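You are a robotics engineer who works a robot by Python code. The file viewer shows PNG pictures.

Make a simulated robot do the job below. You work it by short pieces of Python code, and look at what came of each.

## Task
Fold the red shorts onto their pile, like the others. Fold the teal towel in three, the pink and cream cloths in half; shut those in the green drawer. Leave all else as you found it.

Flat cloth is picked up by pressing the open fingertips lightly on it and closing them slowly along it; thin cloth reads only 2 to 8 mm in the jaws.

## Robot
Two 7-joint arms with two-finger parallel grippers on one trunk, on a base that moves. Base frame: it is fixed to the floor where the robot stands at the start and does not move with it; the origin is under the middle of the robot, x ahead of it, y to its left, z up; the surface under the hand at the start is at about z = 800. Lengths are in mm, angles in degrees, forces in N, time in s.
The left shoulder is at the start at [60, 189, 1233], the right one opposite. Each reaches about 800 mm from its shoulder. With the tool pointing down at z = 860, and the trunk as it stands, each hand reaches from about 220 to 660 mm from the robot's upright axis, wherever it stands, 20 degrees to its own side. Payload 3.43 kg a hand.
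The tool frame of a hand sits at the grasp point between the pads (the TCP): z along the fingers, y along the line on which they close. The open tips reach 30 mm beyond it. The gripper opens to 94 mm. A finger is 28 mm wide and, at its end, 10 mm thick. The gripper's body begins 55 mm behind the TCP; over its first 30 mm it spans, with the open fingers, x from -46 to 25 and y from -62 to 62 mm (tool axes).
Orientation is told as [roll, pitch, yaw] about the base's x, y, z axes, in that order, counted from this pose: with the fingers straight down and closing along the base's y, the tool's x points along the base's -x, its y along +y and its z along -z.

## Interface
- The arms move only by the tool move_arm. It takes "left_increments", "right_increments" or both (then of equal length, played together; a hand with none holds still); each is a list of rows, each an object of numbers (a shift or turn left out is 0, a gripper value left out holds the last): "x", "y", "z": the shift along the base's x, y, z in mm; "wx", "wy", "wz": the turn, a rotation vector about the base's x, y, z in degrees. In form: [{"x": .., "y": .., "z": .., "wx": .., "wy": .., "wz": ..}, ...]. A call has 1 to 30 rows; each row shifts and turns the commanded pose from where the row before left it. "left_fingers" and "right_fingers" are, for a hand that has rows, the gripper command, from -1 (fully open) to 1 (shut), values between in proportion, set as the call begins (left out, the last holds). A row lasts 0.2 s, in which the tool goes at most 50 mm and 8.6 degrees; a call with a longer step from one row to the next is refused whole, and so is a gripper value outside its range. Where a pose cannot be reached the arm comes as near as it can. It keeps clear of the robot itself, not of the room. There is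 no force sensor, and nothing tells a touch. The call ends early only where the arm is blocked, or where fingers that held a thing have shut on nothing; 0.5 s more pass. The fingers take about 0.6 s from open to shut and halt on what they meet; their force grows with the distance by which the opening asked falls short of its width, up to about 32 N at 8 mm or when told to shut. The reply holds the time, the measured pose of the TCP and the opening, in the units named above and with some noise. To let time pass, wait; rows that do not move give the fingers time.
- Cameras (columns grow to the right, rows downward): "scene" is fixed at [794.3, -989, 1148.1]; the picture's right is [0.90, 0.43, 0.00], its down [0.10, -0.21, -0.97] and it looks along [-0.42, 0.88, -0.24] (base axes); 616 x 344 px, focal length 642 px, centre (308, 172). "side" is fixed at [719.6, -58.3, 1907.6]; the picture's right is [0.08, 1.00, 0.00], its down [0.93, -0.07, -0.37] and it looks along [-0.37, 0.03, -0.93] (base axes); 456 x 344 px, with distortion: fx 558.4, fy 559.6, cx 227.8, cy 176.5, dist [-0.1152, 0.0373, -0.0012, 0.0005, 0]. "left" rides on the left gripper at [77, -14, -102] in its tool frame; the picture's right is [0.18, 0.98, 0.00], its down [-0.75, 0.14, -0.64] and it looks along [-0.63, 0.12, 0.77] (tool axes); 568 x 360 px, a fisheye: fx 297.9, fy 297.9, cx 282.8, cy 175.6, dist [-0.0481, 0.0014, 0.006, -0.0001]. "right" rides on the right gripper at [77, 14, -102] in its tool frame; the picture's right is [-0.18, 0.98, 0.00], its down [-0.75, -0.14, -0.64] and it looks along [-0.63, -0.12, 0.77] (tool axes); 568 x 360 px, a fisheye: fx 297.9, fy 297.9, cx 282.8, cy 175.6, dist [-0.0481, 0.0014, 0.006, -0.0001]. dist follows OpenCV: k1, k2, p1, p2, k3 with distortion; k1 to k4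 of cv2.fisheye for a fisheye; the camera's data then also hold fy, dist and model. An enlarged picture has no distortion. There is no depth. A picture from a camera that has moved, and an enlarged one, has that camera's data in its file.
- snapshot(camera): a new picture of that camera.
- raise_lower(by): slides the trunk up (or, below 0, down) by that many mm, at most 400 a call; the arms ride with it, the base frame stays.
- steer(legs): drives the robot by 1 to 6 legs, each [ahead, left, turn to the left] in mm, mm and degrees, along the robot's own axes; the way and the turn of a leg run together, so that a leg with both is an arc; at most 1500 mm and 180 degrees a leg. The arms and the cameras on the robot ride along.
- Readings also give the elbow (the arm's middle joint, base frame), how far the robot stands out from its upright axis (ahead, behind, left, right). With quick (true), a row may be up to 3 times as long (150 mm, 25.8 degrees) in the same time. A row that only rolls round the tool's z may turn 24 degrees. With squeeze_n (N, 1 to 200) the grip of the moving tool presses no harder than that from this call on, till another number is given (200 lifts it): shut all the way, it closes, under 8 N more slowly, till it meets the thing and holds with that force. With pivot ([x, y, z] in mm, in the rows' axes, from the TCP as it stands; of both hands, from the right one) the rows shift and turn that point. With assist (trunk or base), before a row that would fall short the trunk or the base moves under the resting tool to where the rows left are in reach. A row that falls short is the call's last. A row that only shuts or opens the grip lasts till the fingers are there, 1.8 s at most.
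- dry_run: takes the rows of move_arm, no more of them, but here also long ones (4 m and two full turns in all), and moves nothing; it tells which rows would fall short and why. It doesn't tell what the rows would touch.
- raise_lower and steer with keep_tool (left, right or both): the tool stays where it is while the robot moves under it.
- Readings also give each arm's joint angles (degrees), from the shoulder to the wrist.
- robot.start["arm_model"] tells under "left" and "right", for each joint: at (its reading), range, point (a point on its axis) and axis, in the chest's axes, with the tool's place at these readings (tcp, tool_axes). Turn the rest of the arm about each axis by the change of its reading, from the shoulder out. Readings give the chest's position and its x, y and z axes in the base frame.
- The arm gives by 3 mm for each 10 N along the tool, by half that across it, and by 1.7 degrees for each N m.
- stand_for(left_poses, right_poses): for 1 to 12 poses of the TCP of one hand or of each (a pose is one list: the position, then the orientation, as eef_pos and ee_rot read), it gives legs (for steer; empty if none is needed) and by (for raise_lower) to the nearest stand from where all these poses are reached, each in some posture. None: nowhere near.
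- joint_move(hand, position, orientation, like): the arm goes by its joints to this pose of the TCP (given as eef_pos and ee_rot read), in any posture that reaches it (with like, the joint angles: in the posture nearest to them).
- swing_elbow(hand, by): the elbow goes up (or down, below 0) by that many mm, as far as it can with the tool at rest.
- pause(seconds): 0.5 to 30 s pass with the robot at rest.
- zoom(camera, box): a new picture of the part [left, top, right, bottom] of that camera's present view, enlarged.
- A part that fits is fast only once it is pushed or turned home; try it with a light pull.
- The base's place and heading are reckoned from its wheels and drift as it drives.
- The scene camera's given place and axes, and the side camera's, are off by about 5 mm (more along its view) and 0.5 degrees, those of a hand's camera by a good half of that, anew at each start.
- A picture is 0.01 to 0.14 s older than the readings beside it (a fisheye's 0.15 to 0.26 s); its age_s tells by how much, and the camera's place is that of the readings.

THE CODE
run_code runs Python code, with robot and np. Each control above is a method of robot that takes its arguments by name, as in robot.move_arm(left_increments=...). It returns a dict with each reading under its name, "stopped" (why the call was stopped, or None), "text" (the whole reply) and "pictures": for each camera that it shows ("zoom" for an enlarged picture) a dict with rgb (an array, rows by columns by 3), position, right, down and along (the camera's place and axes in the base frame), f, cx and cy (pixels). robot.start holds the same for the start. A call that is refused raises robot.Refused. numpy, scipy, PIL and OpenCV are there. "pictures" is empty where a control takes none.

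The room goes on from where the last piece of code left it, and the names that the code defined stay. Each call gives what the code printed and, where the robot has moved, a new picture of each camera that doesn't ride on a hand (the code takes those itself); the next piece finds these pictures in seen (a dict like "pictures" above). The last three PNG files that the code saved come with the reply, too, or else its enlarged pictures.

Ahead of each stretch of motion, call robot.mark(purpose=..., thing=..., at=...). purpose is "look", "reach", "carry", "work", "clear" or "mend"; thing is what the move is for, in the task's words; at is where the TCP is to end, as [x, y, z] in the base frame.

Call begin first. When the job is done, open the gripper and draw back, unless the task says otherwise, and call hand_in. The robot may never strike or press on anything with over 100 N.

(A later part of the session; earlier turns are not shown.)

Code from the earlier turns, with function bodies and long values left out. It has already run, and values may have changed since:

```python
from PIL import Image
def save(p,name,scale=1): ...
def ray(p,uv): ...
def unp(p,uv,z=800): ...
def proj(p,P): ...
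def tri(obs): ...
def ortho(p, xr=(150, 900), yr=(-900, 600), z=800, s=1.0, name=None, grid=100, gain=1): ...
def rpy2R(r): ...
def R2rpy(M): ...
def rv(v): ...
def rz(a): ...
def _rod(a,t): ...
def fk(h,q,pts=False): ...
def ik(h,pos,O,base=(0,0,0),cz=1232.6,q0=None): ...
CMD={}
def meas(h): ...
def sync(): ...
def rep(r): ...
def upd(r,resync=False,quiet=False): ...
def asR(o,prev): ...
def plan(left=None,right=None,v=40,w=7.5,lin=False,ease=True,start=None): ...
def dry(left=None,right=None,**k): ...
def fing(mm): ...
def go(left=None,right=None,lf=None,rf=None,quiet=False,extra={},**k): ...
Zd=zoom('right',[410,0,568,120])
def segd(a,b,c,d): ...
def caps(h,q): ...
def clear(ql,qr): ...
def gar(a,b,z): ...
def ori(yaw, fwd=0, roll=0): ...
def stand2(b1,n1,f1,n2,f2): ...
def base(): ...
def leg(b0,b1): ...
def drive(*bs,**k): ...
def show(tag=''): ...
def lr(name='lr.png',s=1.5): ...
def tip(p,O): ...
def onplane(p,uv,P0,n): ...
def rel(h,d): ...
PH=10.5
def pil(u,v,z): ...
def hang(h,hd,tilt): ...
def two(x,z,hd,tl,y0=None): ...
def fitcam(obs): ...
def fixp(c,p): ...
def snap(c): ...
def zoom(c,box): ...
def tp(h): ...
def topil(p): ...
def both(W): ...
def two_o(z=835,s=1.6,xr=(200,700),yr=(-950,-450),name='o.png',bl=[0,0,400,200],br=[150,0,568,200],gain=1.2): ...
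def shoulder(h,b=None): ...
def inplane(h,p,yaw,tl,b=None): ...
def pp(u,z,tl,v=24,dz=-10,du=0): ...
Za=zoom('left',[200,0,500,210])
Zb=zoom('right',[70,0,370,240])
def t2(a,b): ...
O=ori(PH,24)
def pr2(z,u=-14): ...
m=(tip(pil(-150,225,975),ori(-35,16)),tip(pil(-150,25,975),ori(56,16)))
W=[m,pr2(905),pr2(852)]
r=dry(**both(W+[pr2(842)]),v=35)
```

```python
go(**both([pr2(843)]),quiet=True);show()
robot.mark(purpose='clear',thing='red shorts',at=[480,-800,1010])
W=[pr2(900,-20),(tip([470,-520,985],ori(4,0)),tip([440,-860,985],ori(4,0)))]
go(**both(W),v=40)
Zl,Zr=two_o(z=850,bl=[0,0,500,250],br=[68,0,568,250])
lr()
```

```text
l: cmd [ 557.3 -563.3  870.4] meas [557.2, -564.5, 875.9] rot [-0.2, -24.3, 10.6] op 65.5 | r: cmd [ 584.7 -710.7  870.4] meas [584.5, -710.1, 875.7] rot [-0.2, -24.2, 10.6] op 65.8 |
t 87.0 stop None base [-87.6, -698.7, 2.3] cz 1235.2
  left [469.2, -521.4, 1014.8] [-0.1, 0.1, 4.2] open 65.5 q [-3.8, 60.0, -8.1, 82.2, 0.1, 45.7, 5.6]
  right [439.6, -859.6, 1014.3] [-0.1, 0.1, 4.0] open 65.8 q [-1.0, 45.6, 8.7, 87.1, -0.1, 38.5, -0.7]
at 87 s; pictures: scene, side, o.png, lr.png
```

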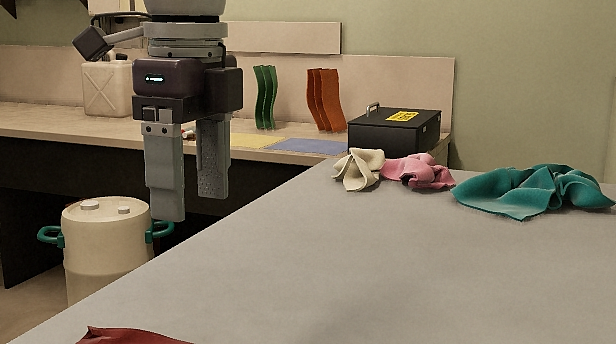

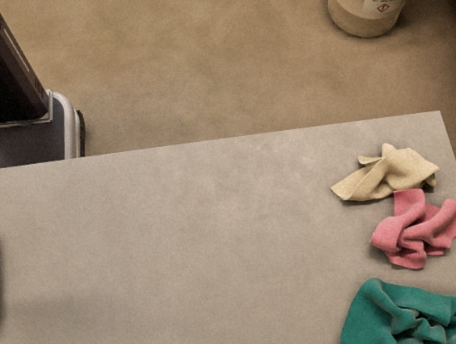

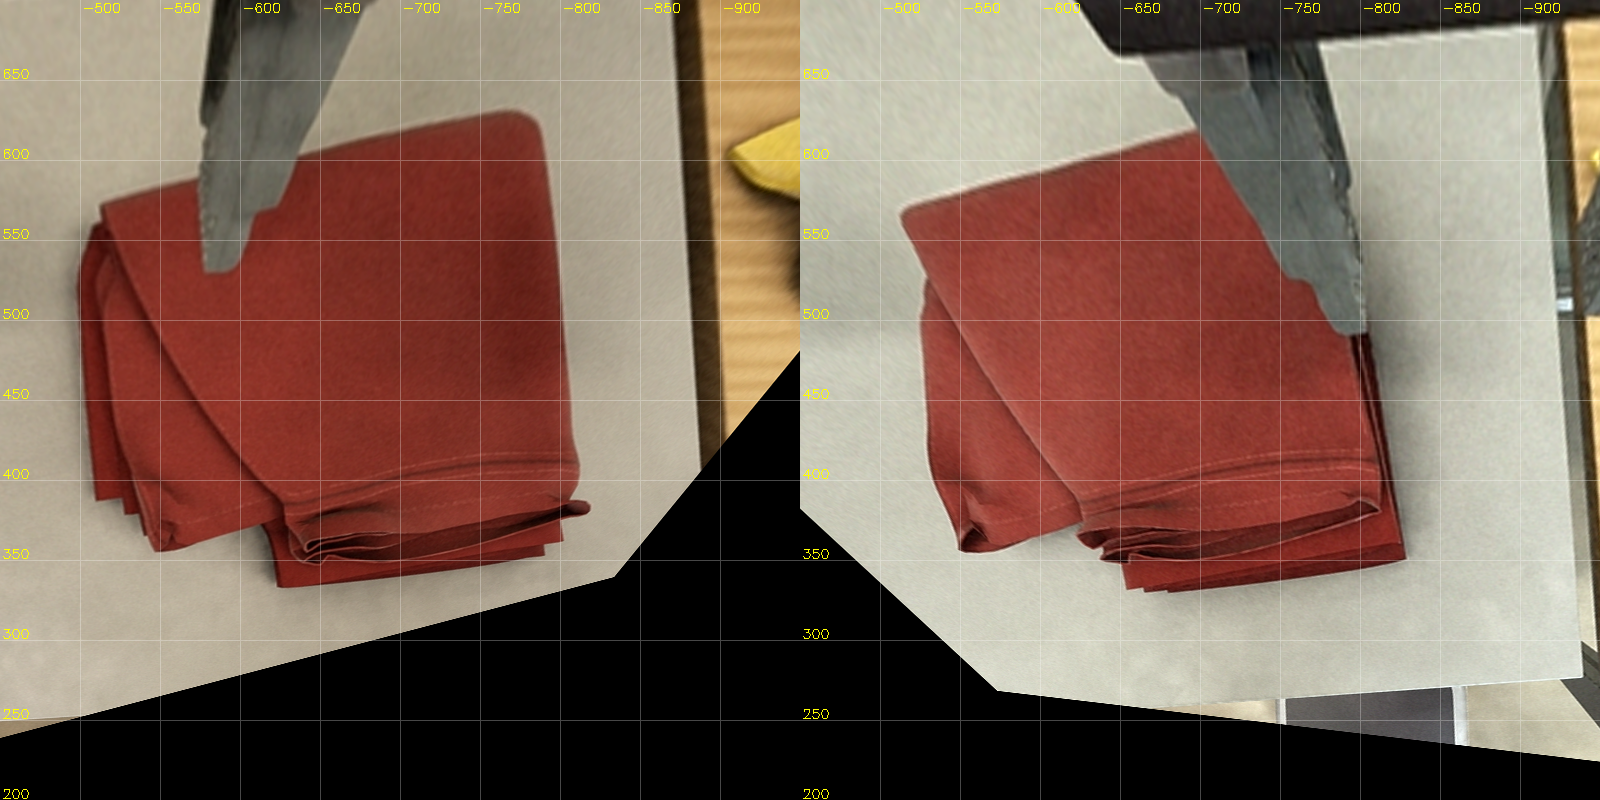

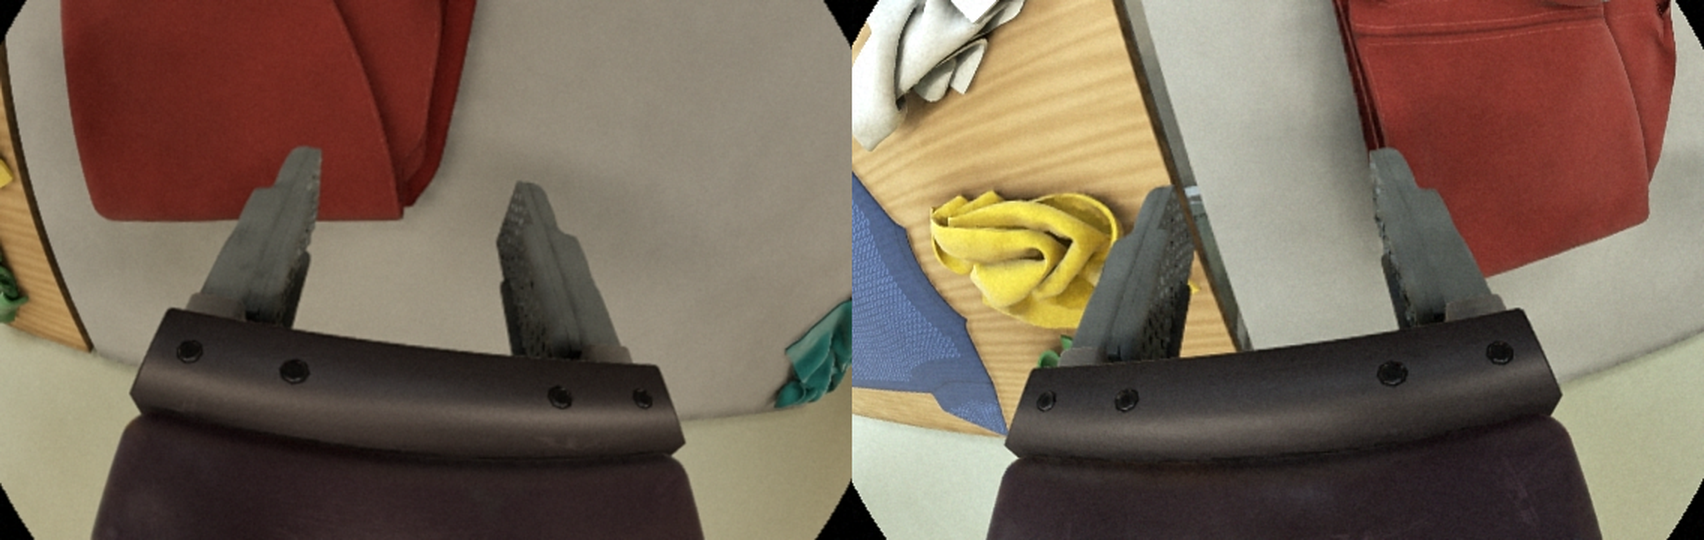

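```python
Zc=zoom('scene',[445,145,616,235]);save(Zc,'z1.png',2.5)
Zs=zoom('side',[325,135,456,275]);save(Zs,'z2.png',3)
Zs2=zoom('side',[330,265,456,344]);save(Zs2,'z3.png',3)
print(Zs['rgb'].shape,Zs2['rgb'].shape)
```

```text
(347, 456, 3) (347, 456, 3)
at 87 s; pictures: z1.png, z2.png, z3.png
```

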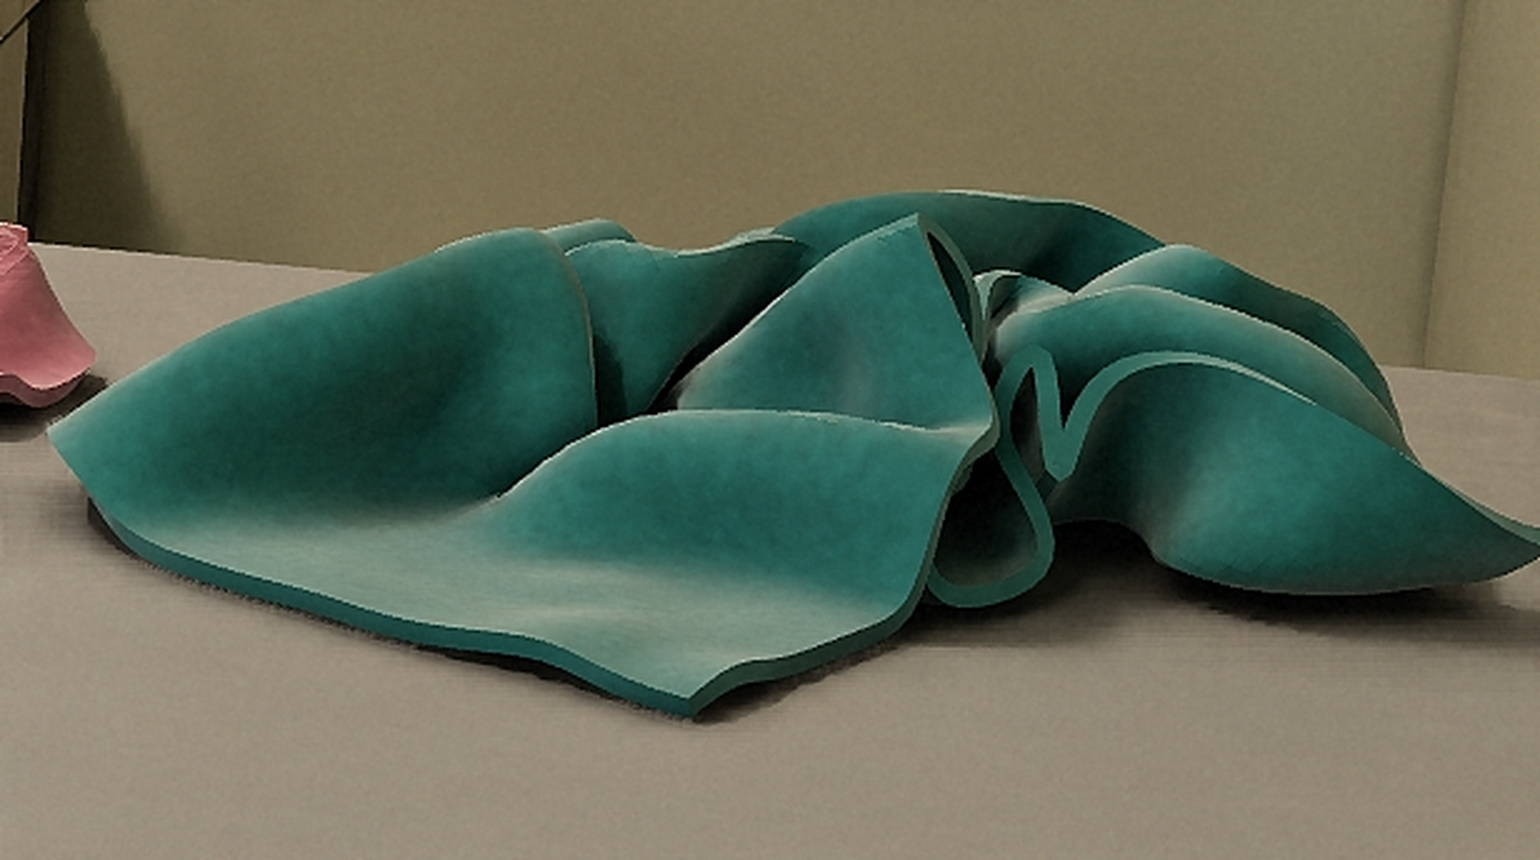

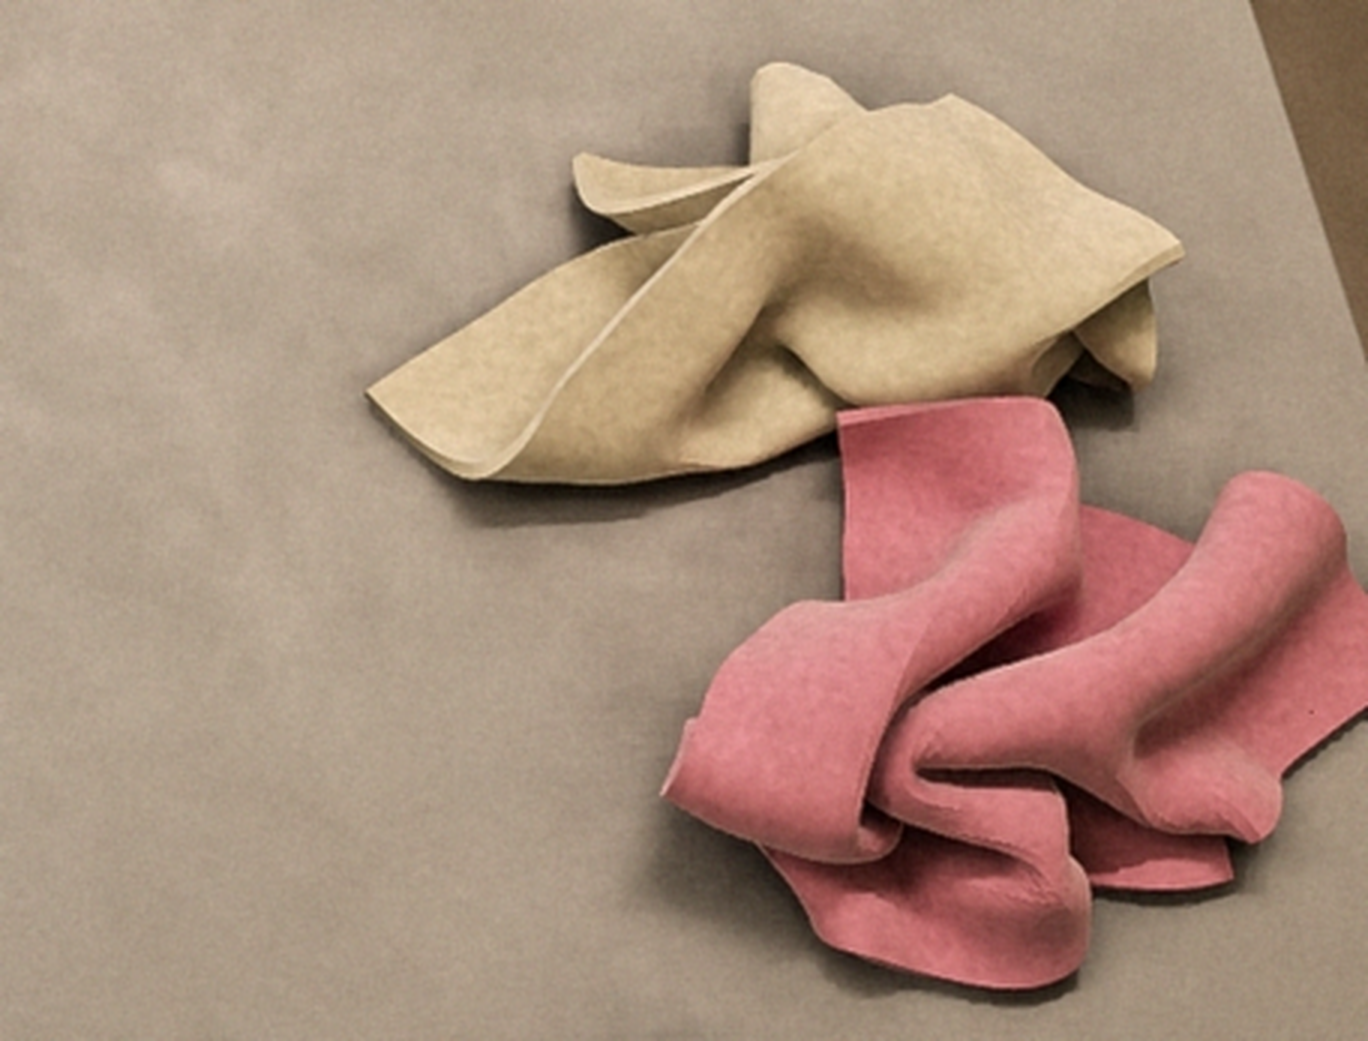

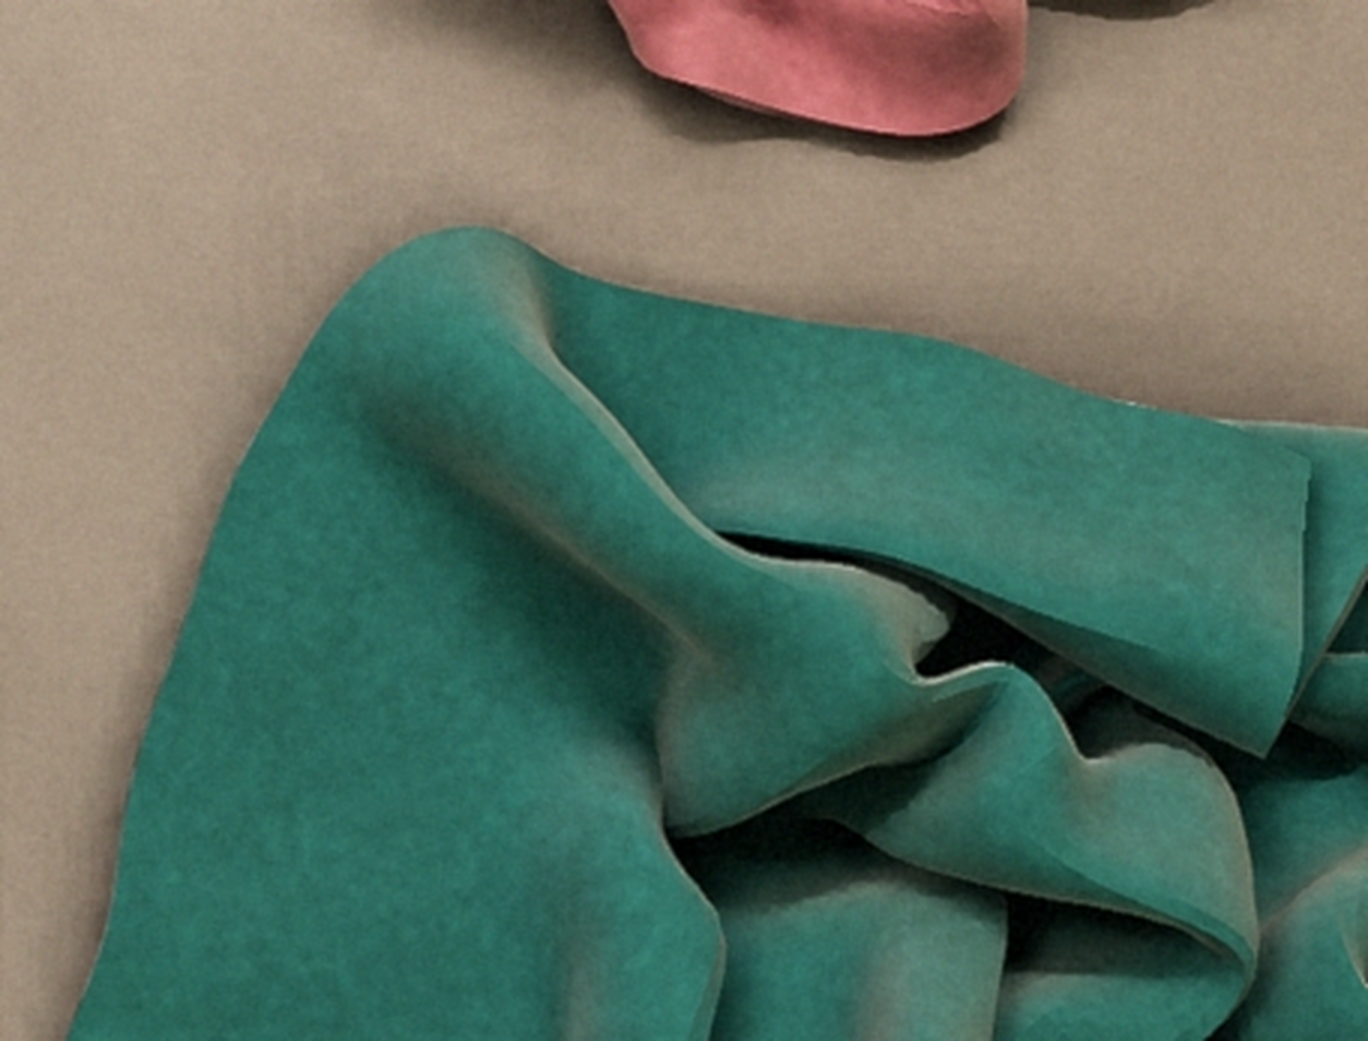

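```python
print('left table leg',unp(Zd,[[527/2,680/2]],10))
robot.mark(purpose='reach',thing='teal towel',at=[670,160,830])
drive((105,115,4))
def zz(name='z.png',bl=[0,0,568,360],br=[0,0,568,360],s=1.75):
    Za=zoom('left',bl);Zb=zoom('right',br)
    Image.fromarray(np.hstack([Za['rgb'],Zb['rgb']])).resize((int(1136*s),int(568*s)),Image.LANCZOS).save(name);return Za,Zb
La,Ra=lr()
```

```text
left table leg [204.8 401.5  10. ]
legs [[237.0, 801.9, 1.7]]
t 91.6 stop None base [92.4, 112.8, 4.7] cz 1235.1
  left [641.0, 312.7, 1015.6] [0.0, 0.1, 6.8] open 65.5 q [-3.7, 60.1, -8.1, 82.1, 0.1, 45.9, 5.7]
  right [625.6, -27.0, 1014.6] [-0.1, 0.2, 6.6] open 65.8 q [-1.0, 45.6, 8.7, 87.2, -0.3, 38.6, -0.5]
at 92 s; pictures: scene, side, lr.png
```

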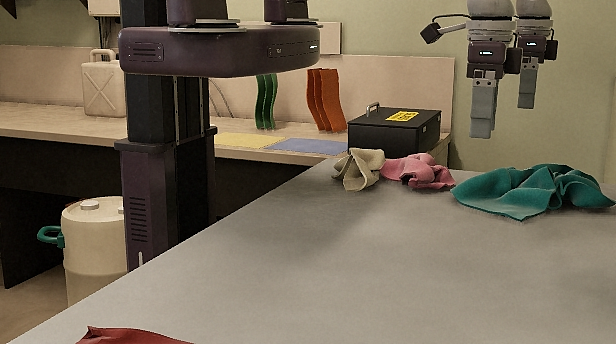

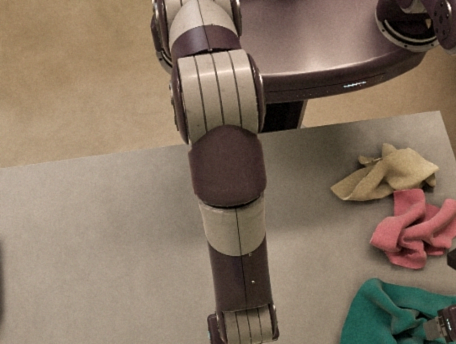

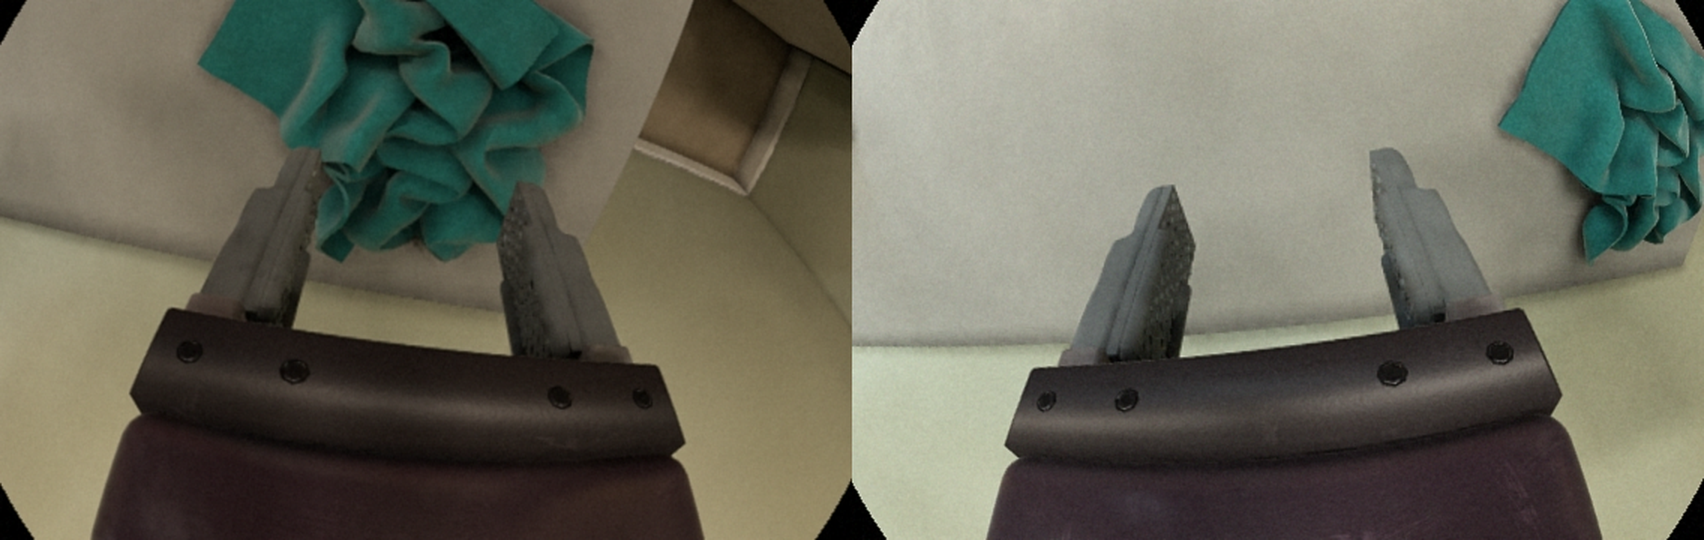

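```python
Za=zoom('left',[120,0,420,100]);save(Za,'z1.png',2.2)
Zb=zoom('right',[420,0,568,130]);save(Zb,'z2.png',2)
```

```text
at 92 s; pictures: z1.png, z2.png
```

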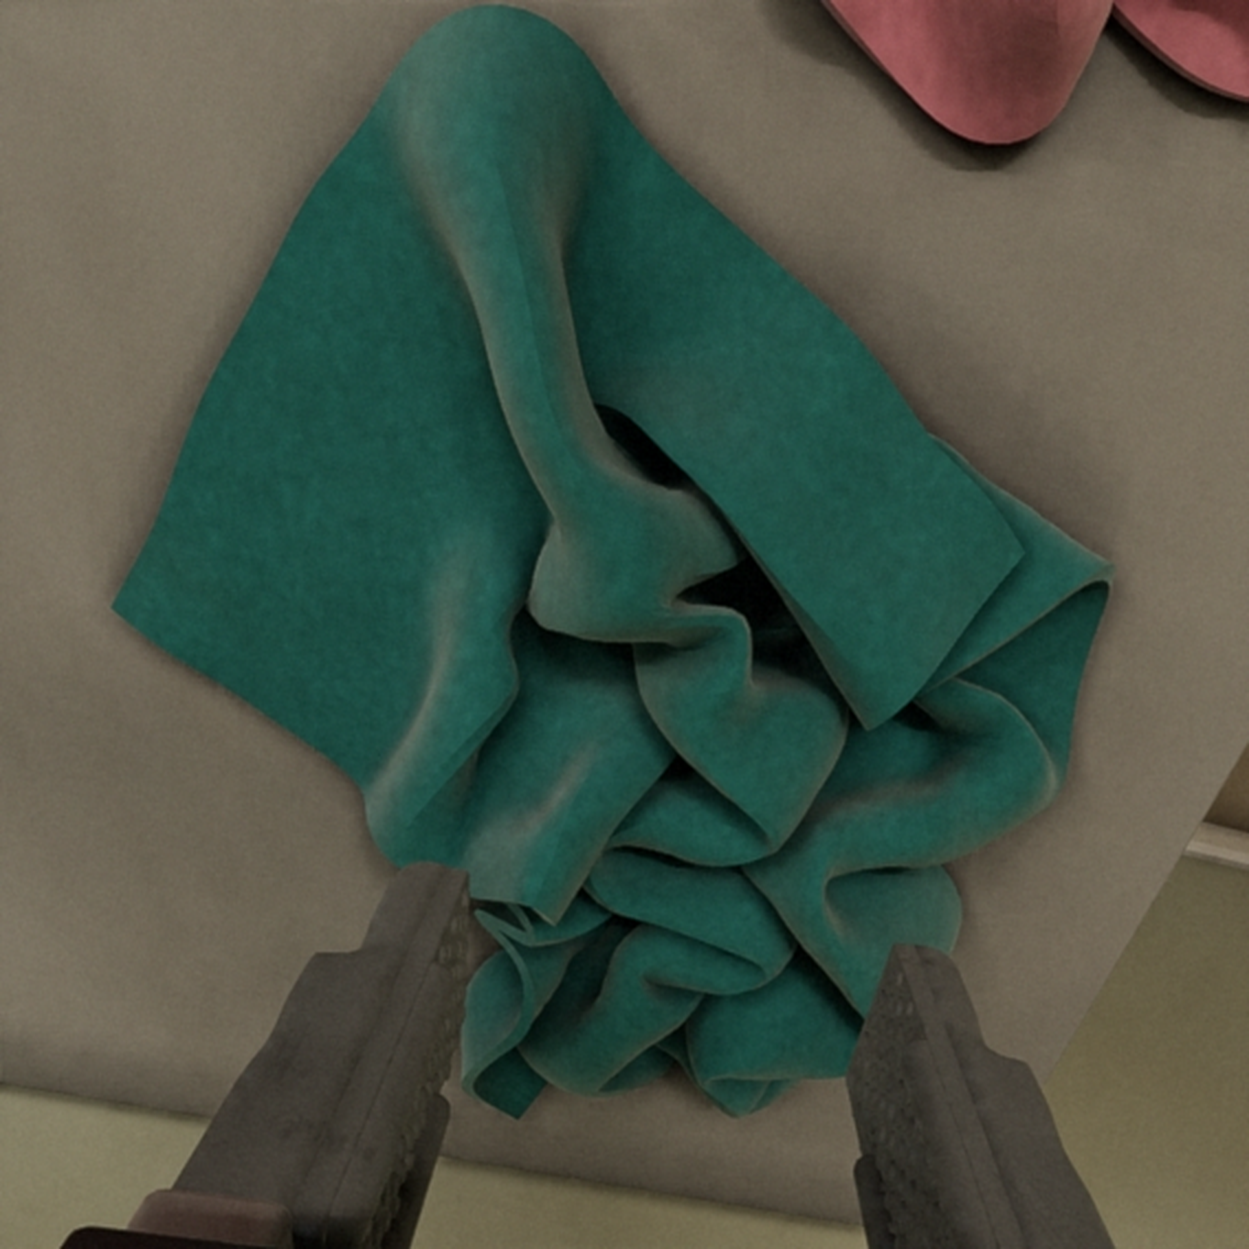

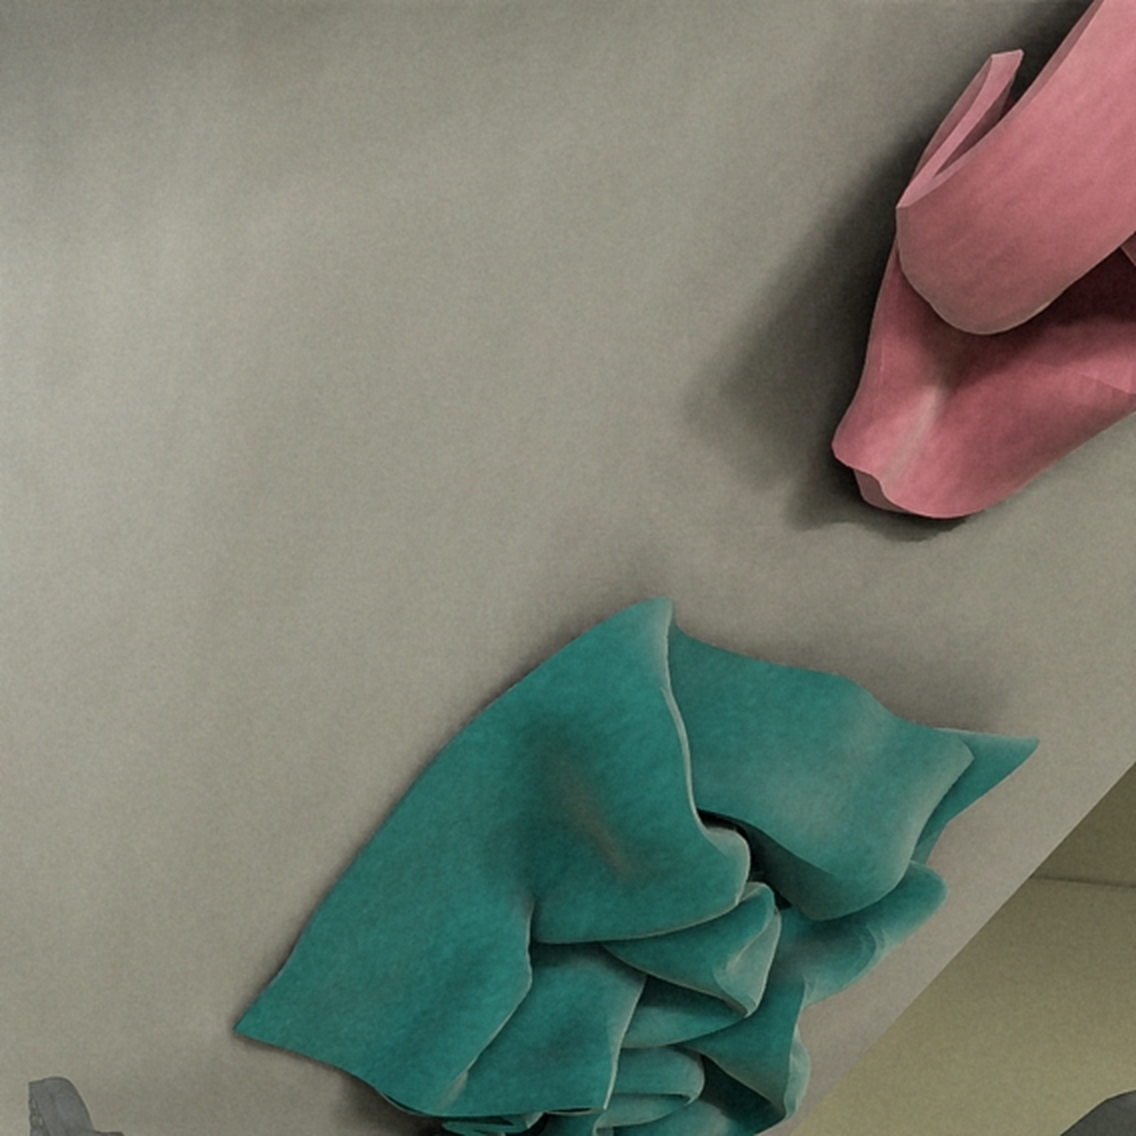

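```python
def T(a,b): X,e=tri([(Za,np.array(a)/2.2),(Zb,np.array(b)/2)]);return X,np.round(e,1)
print('A',T((112,607),(234,1029)))
print('B',T((1023,551),(972,755)))
print('crest end',T((869,729),(820,918)))
print('under tip',T((1114,568),(1040,740)))
print('nose',T((495,4),(662,598)))
print('cross',T((930,435),(935,729)))
print('cave',T((597,404),(698,810)))
print('B side',tri([(Za,np.array((1023,551))/2.2),(Zs2,(1308/3,460/3))]))
print('A from old left',unp(Za,[[112/2.2,607/2.2]],804),unp(Zb,[[234/2,1029/2]],804))
a=ortho(Za,xr=(480,800),yr=(100,480),z=804,s=2.4,grid=20,gain=1.3);b=ortho(Zb,xr=(480,800),yr=(100,480),z=804,s=2.4,grid=20,gain=1.1)
Image.fromarray(np.hstack([a,b])).save('o.png')
```

```text
A (array([672.5, 145. , 813.1]), array([0.6, 0.6]))
B (array([578.9, 385.5, 829.5]), array([1.8, 1.8]))
crest end (array([630.1, 361.6, 843.2]), array([1.5, 1.5]))
under tip (array([575.9, 412.8, 825. ]), array([1.2, 1.2]))
nose (array([526.8, 235.4, 830.3]), array([1.3, 1.3]))
cross (array([566.3, 348. , 841.1]), array([0.9, 0.9]))
cave (array([583.7, 271.2, 851.2]), array([0.9, 0.9]))
B side (array([582.6, 394.5, 807.5]), [1.7104119189279523, 1.7104119189280123])
A from old left [676.4 140.6 804. ] [675.5 149.8 804. ]
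at 92 s; pictures: o.png
```

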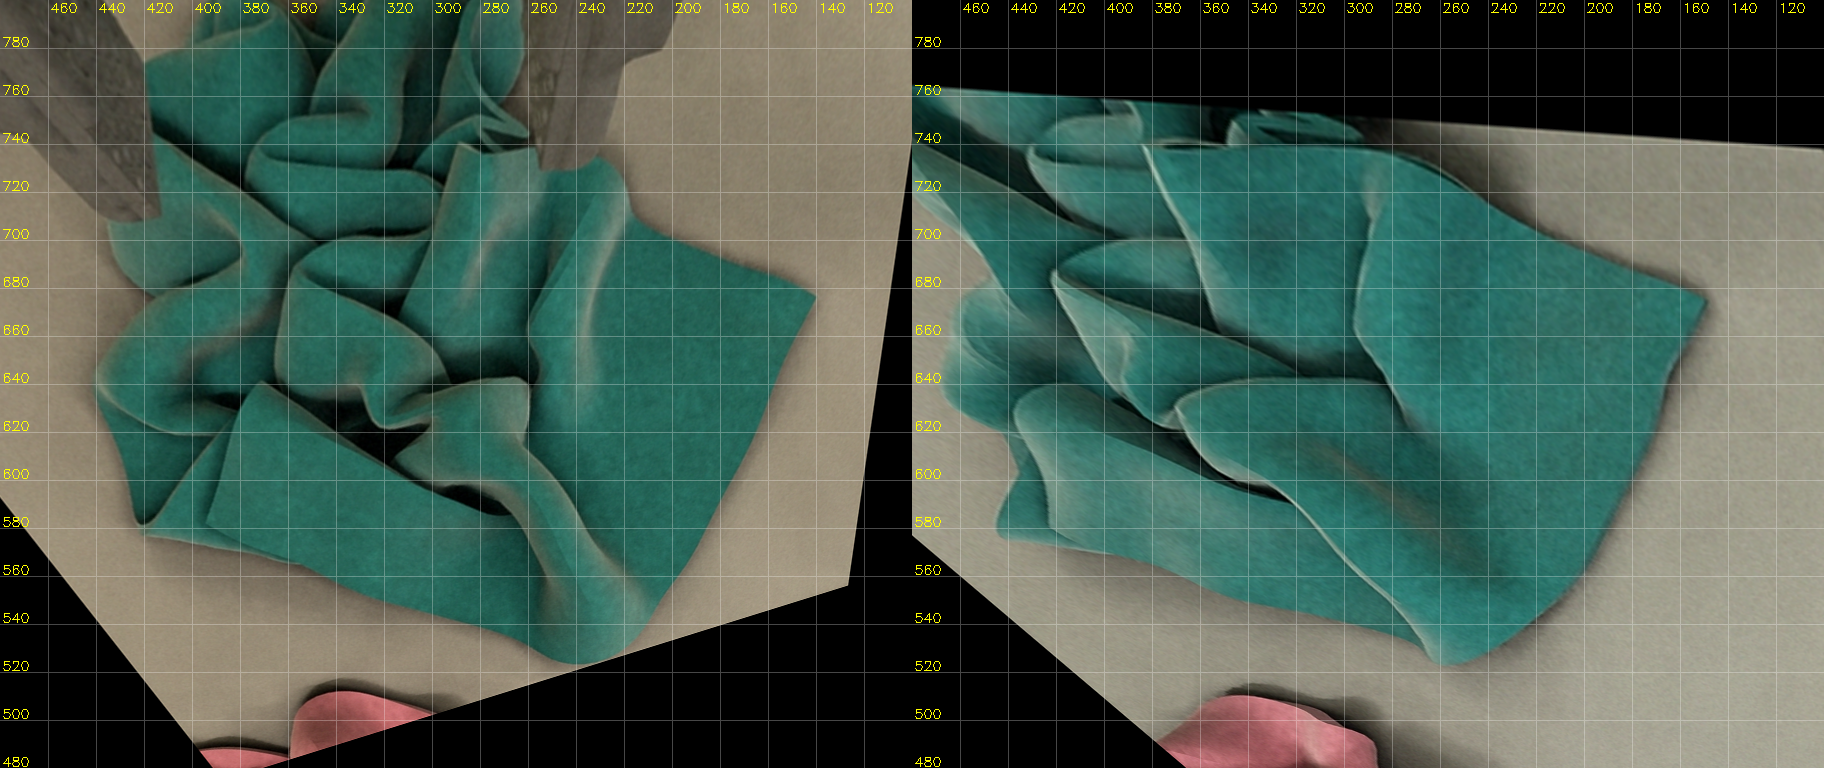

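```python
def hv(a): return np.array([np.cos(np.radians(a)),np.sin(np.radians(a)),0.])
def lean(nh,ang): n=hv(nh);return rv(np.array([n[1],-n[0],0])*ang)
def pinchpose(corner,th,nh,yaw,along=20,w=40,out=5,ln=6,z=803):
    p=np.r_[corner[:2],z]+along*hv(th)+(w/2-out)*hv(nh)
    return p,lean(nh,ln)@ori(yaw)
pA,OA=pinchpose([675.5,149.8],153,63,153)
wr=[tip([655,110,920],ori(90)),tip(pA+[0,0,40],OA)];wl=[tip([570,370,985],ori(-45)),tip([530,390,970],ori(-85))]
r=dry(left=wl+[(None,None)],right=wr+[tip(pA,OA)])
if 'every row' in r['text']:
    robot.mark(purpose='reach',thing='teal towel',at=tip(pA,OA)[0].tolist())
    go(left=wl,right=wr,lf=40,rf=40,w=8.3)
    Zb=zoom('right',[170,30,400,230]);ortho(Zb,xr=(600,740),yr=(100,240),z=805,s=5,grid=20,name='o.png')
    lr()
```

```text
22 rows: every row is in reach
t 96.3 stop None base [92.4, 112.6, 4.7] cz 1235.2
  left [529.9, 391.4, 1000.7] [-0.1, -0.2, -84.9] open 39.5 q [7.7, 44.1, 2.2, 107.1, 0.3, 26.5, -97.7]
  right [663.5, 170.1, 873.7] [-6.1, -0.3, 153.2] open 39.8 q [-19.7, 79.6, 4.3, 51.2, 6.2, 40.3, -133.2]
at 96 s; pictures: scene, side, o.png, lr.png
```

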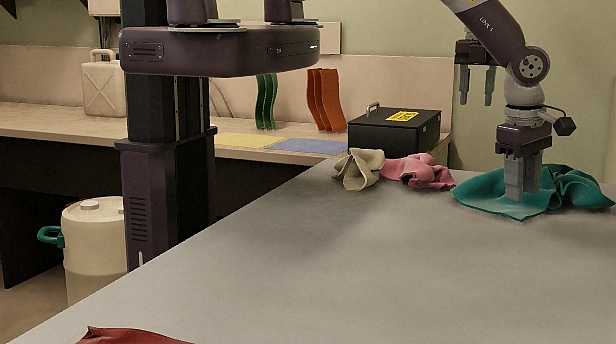

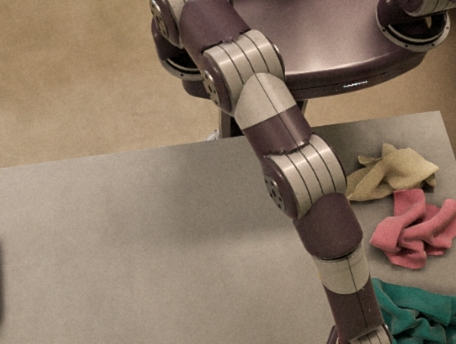

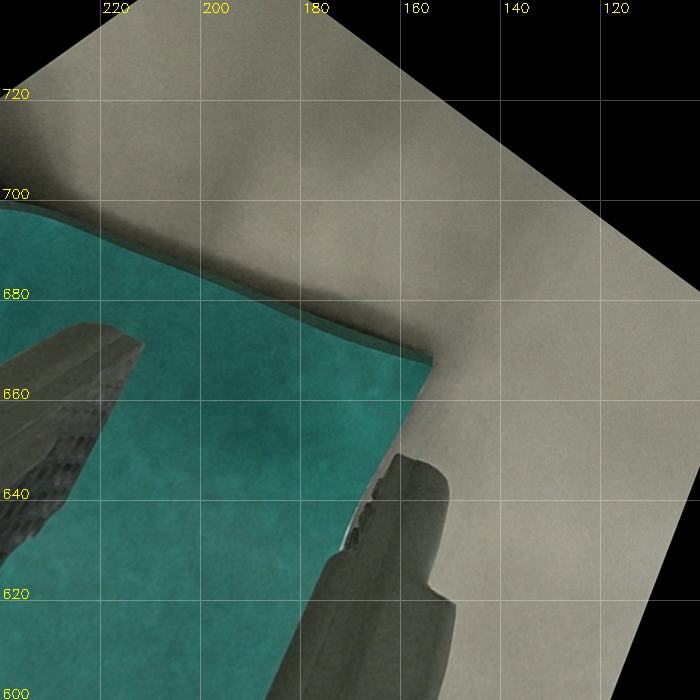

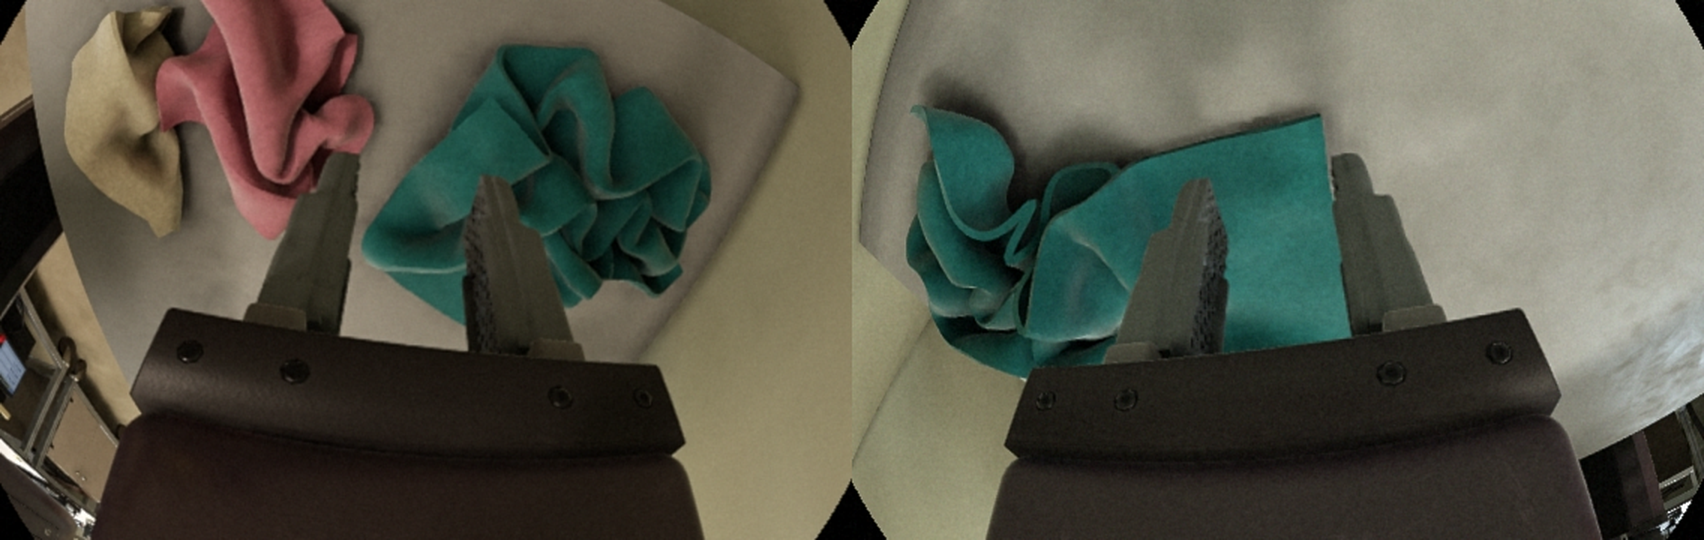

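```python
def close(hs,shift,sq=15,n=4):
    a={h:[(CMD[h][0]+np.array(shift[h],float),None)] for h in hs}
    mx=max(np.linalg.norm(shift[h]) for h in hs)
    if mx<1e-6:
        r=robot.move_arm(**{h+'_increments':[{}]*n for h in hs},**{h+'_fingers':1 for h in hs},squeeze_n=sq);upd(r,quiet=True)
    else: go(**a,v=mx/n+1e-6,ease=False,lf=0 if 'left' in hs else None,rf=0 if 'right' in hs else None,extra=dict(squeeze_n=sq),quiet=True)
    show('closed')
pA,OA=pinchpose([670,152.5],152,62,152,z=801)
go(right=[tip(pA+[0,0,18],OA),tip(pA,OA)],v=15,quiet=True);show()
save(zoom('scene',[480,170,580,235]),'c0.png',1.5)
```

```text
l: cmd [ 530.  390. 1000.] meas [529.0, 391.4, 1001.0] rot [-0.1, -0.2, -84.9] op 39.5 | r: cmd [657.9 172.4 830.8] meas [658.1, 172.9, 833.8] rot [-6.2, 0.0, 151.8] op 39.5 |
at 97 s; pictures: scene, side, c0.png
```

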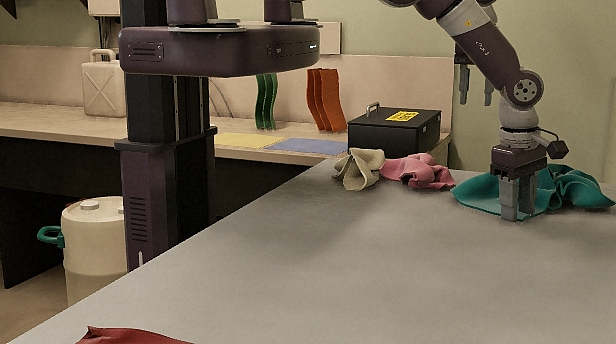

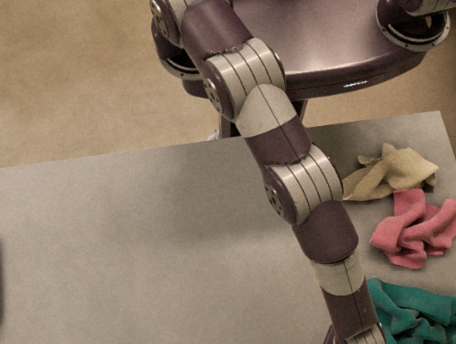

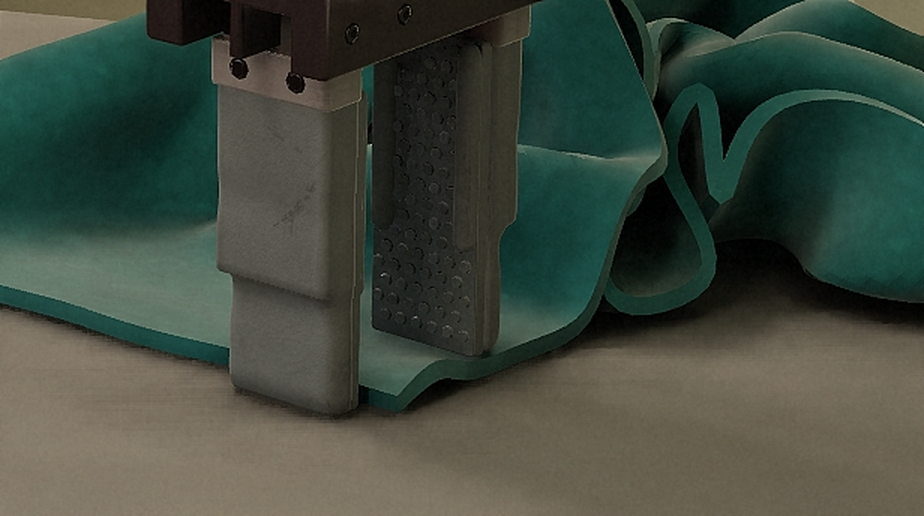

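```python
close(['right'],{'right':10*hv(62)},n=3)
save(zoom('scene',[480,170,580,235]),'c0.png',1.5);save(zoom('right',[200,40,380,190]),'r.png',1.3)
```

```text
closed l: cmd [ 530.  390. 1000.] meas [529.4, 391.7, 999.8] rot [-0.1, -0.2, -84.9] op 39.5 | r: cmd [662.6 181.2 830.8] meas [664.1, 182.6, 833.5] rot [-6.2, -0.2, 152.0] op 13.7 |
at 99 s; pictures: scene, side, c0.png, r.png
```

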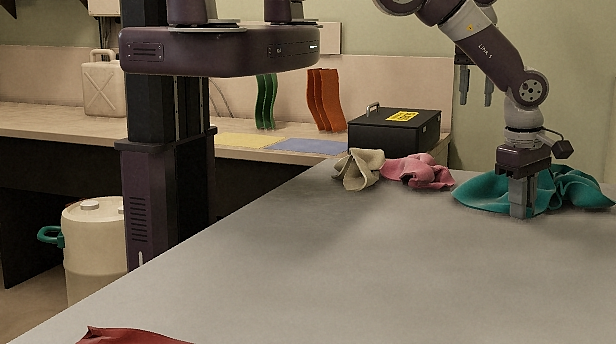

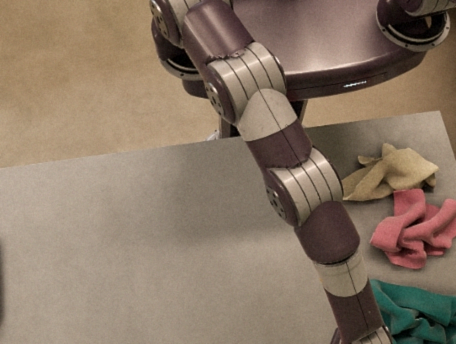

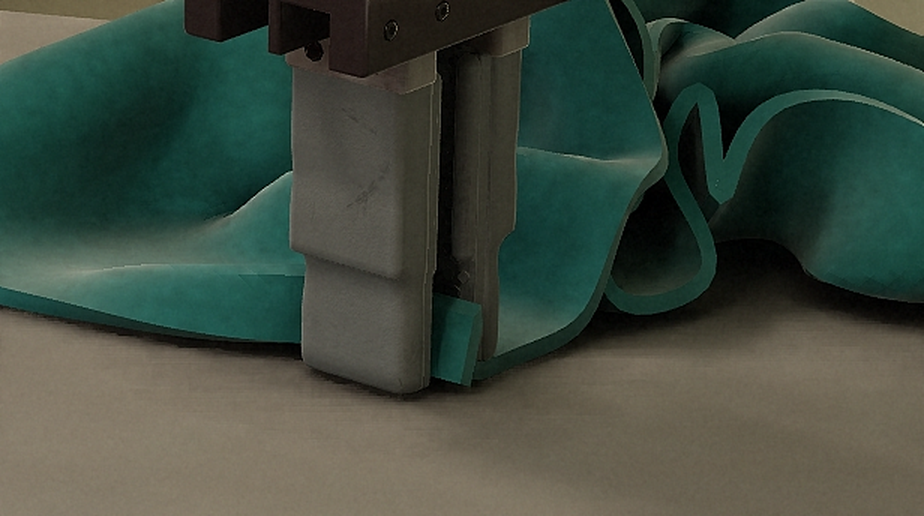

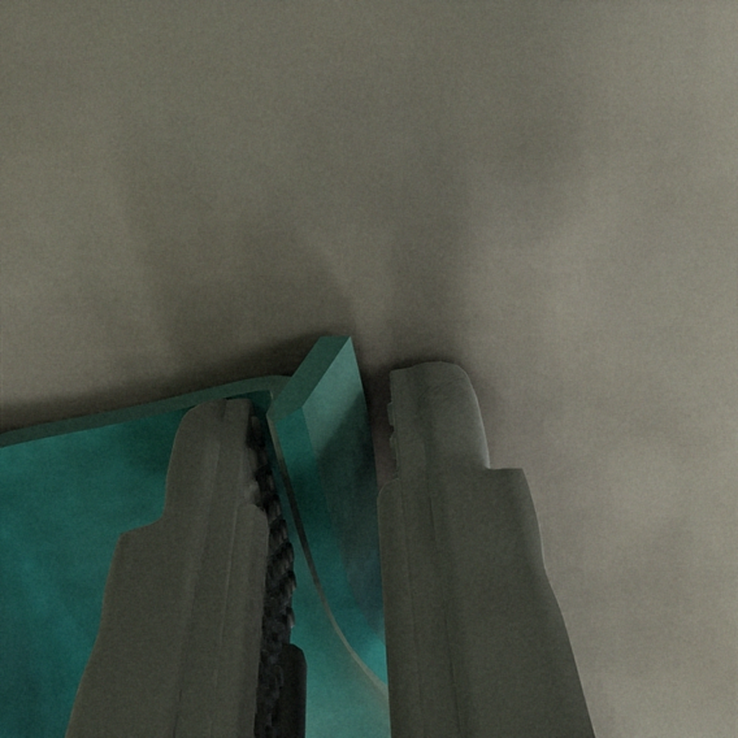

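```python
def hold(hs,n=1,**k):
    r=robot.move_arm(**{h+'_increments':[{}]*n for h in hs},**k);upd(r,quiet=True);return r
robot.mark(purpose='work',thing='teal towel',at=[480,-100,890])
hold(['right'],right_fingers=1,squeeze_n=200);show()
wr=[tip([655,170,835],ori(148)),tip([570,40,865],ori(110)),tip([480,-100,860],ori(85))]
go(right=wr,v=30)
Za,Zb=zz(bl=[100,0,480,200],br=[100,0,480,200])
```

```text
l: cmd [ 530.  390. 1000.] meas [529.4, 391.8, 999.8] rot [-0.1, -0.2, -84.9] op 39.5 | r: cmd [662.6 181.2 830.8] meas [663.9, 182.4, 833.7] rot [-6.5, 0.1, 152.2] op 5.3 |
t 102.6 stop None base [92.4, 112.6, 4.7] cz 1235.3
  left [529.4, 391.0, 1000.1] [-0.1, -0.2, -84.9] open 39.5 q [7.7, 43.7, 3.4, 106.3, 0.3, 26.6, -97.7]
  right [479.4, -100.7, 891.0] [0.0, 0.0, 85.3] open 4.2 q [10.1, 43.7, 28.1, 106.9, 1.3, 1.1, -91.9]
at 103 s; pictures: scene, side, z.png
```

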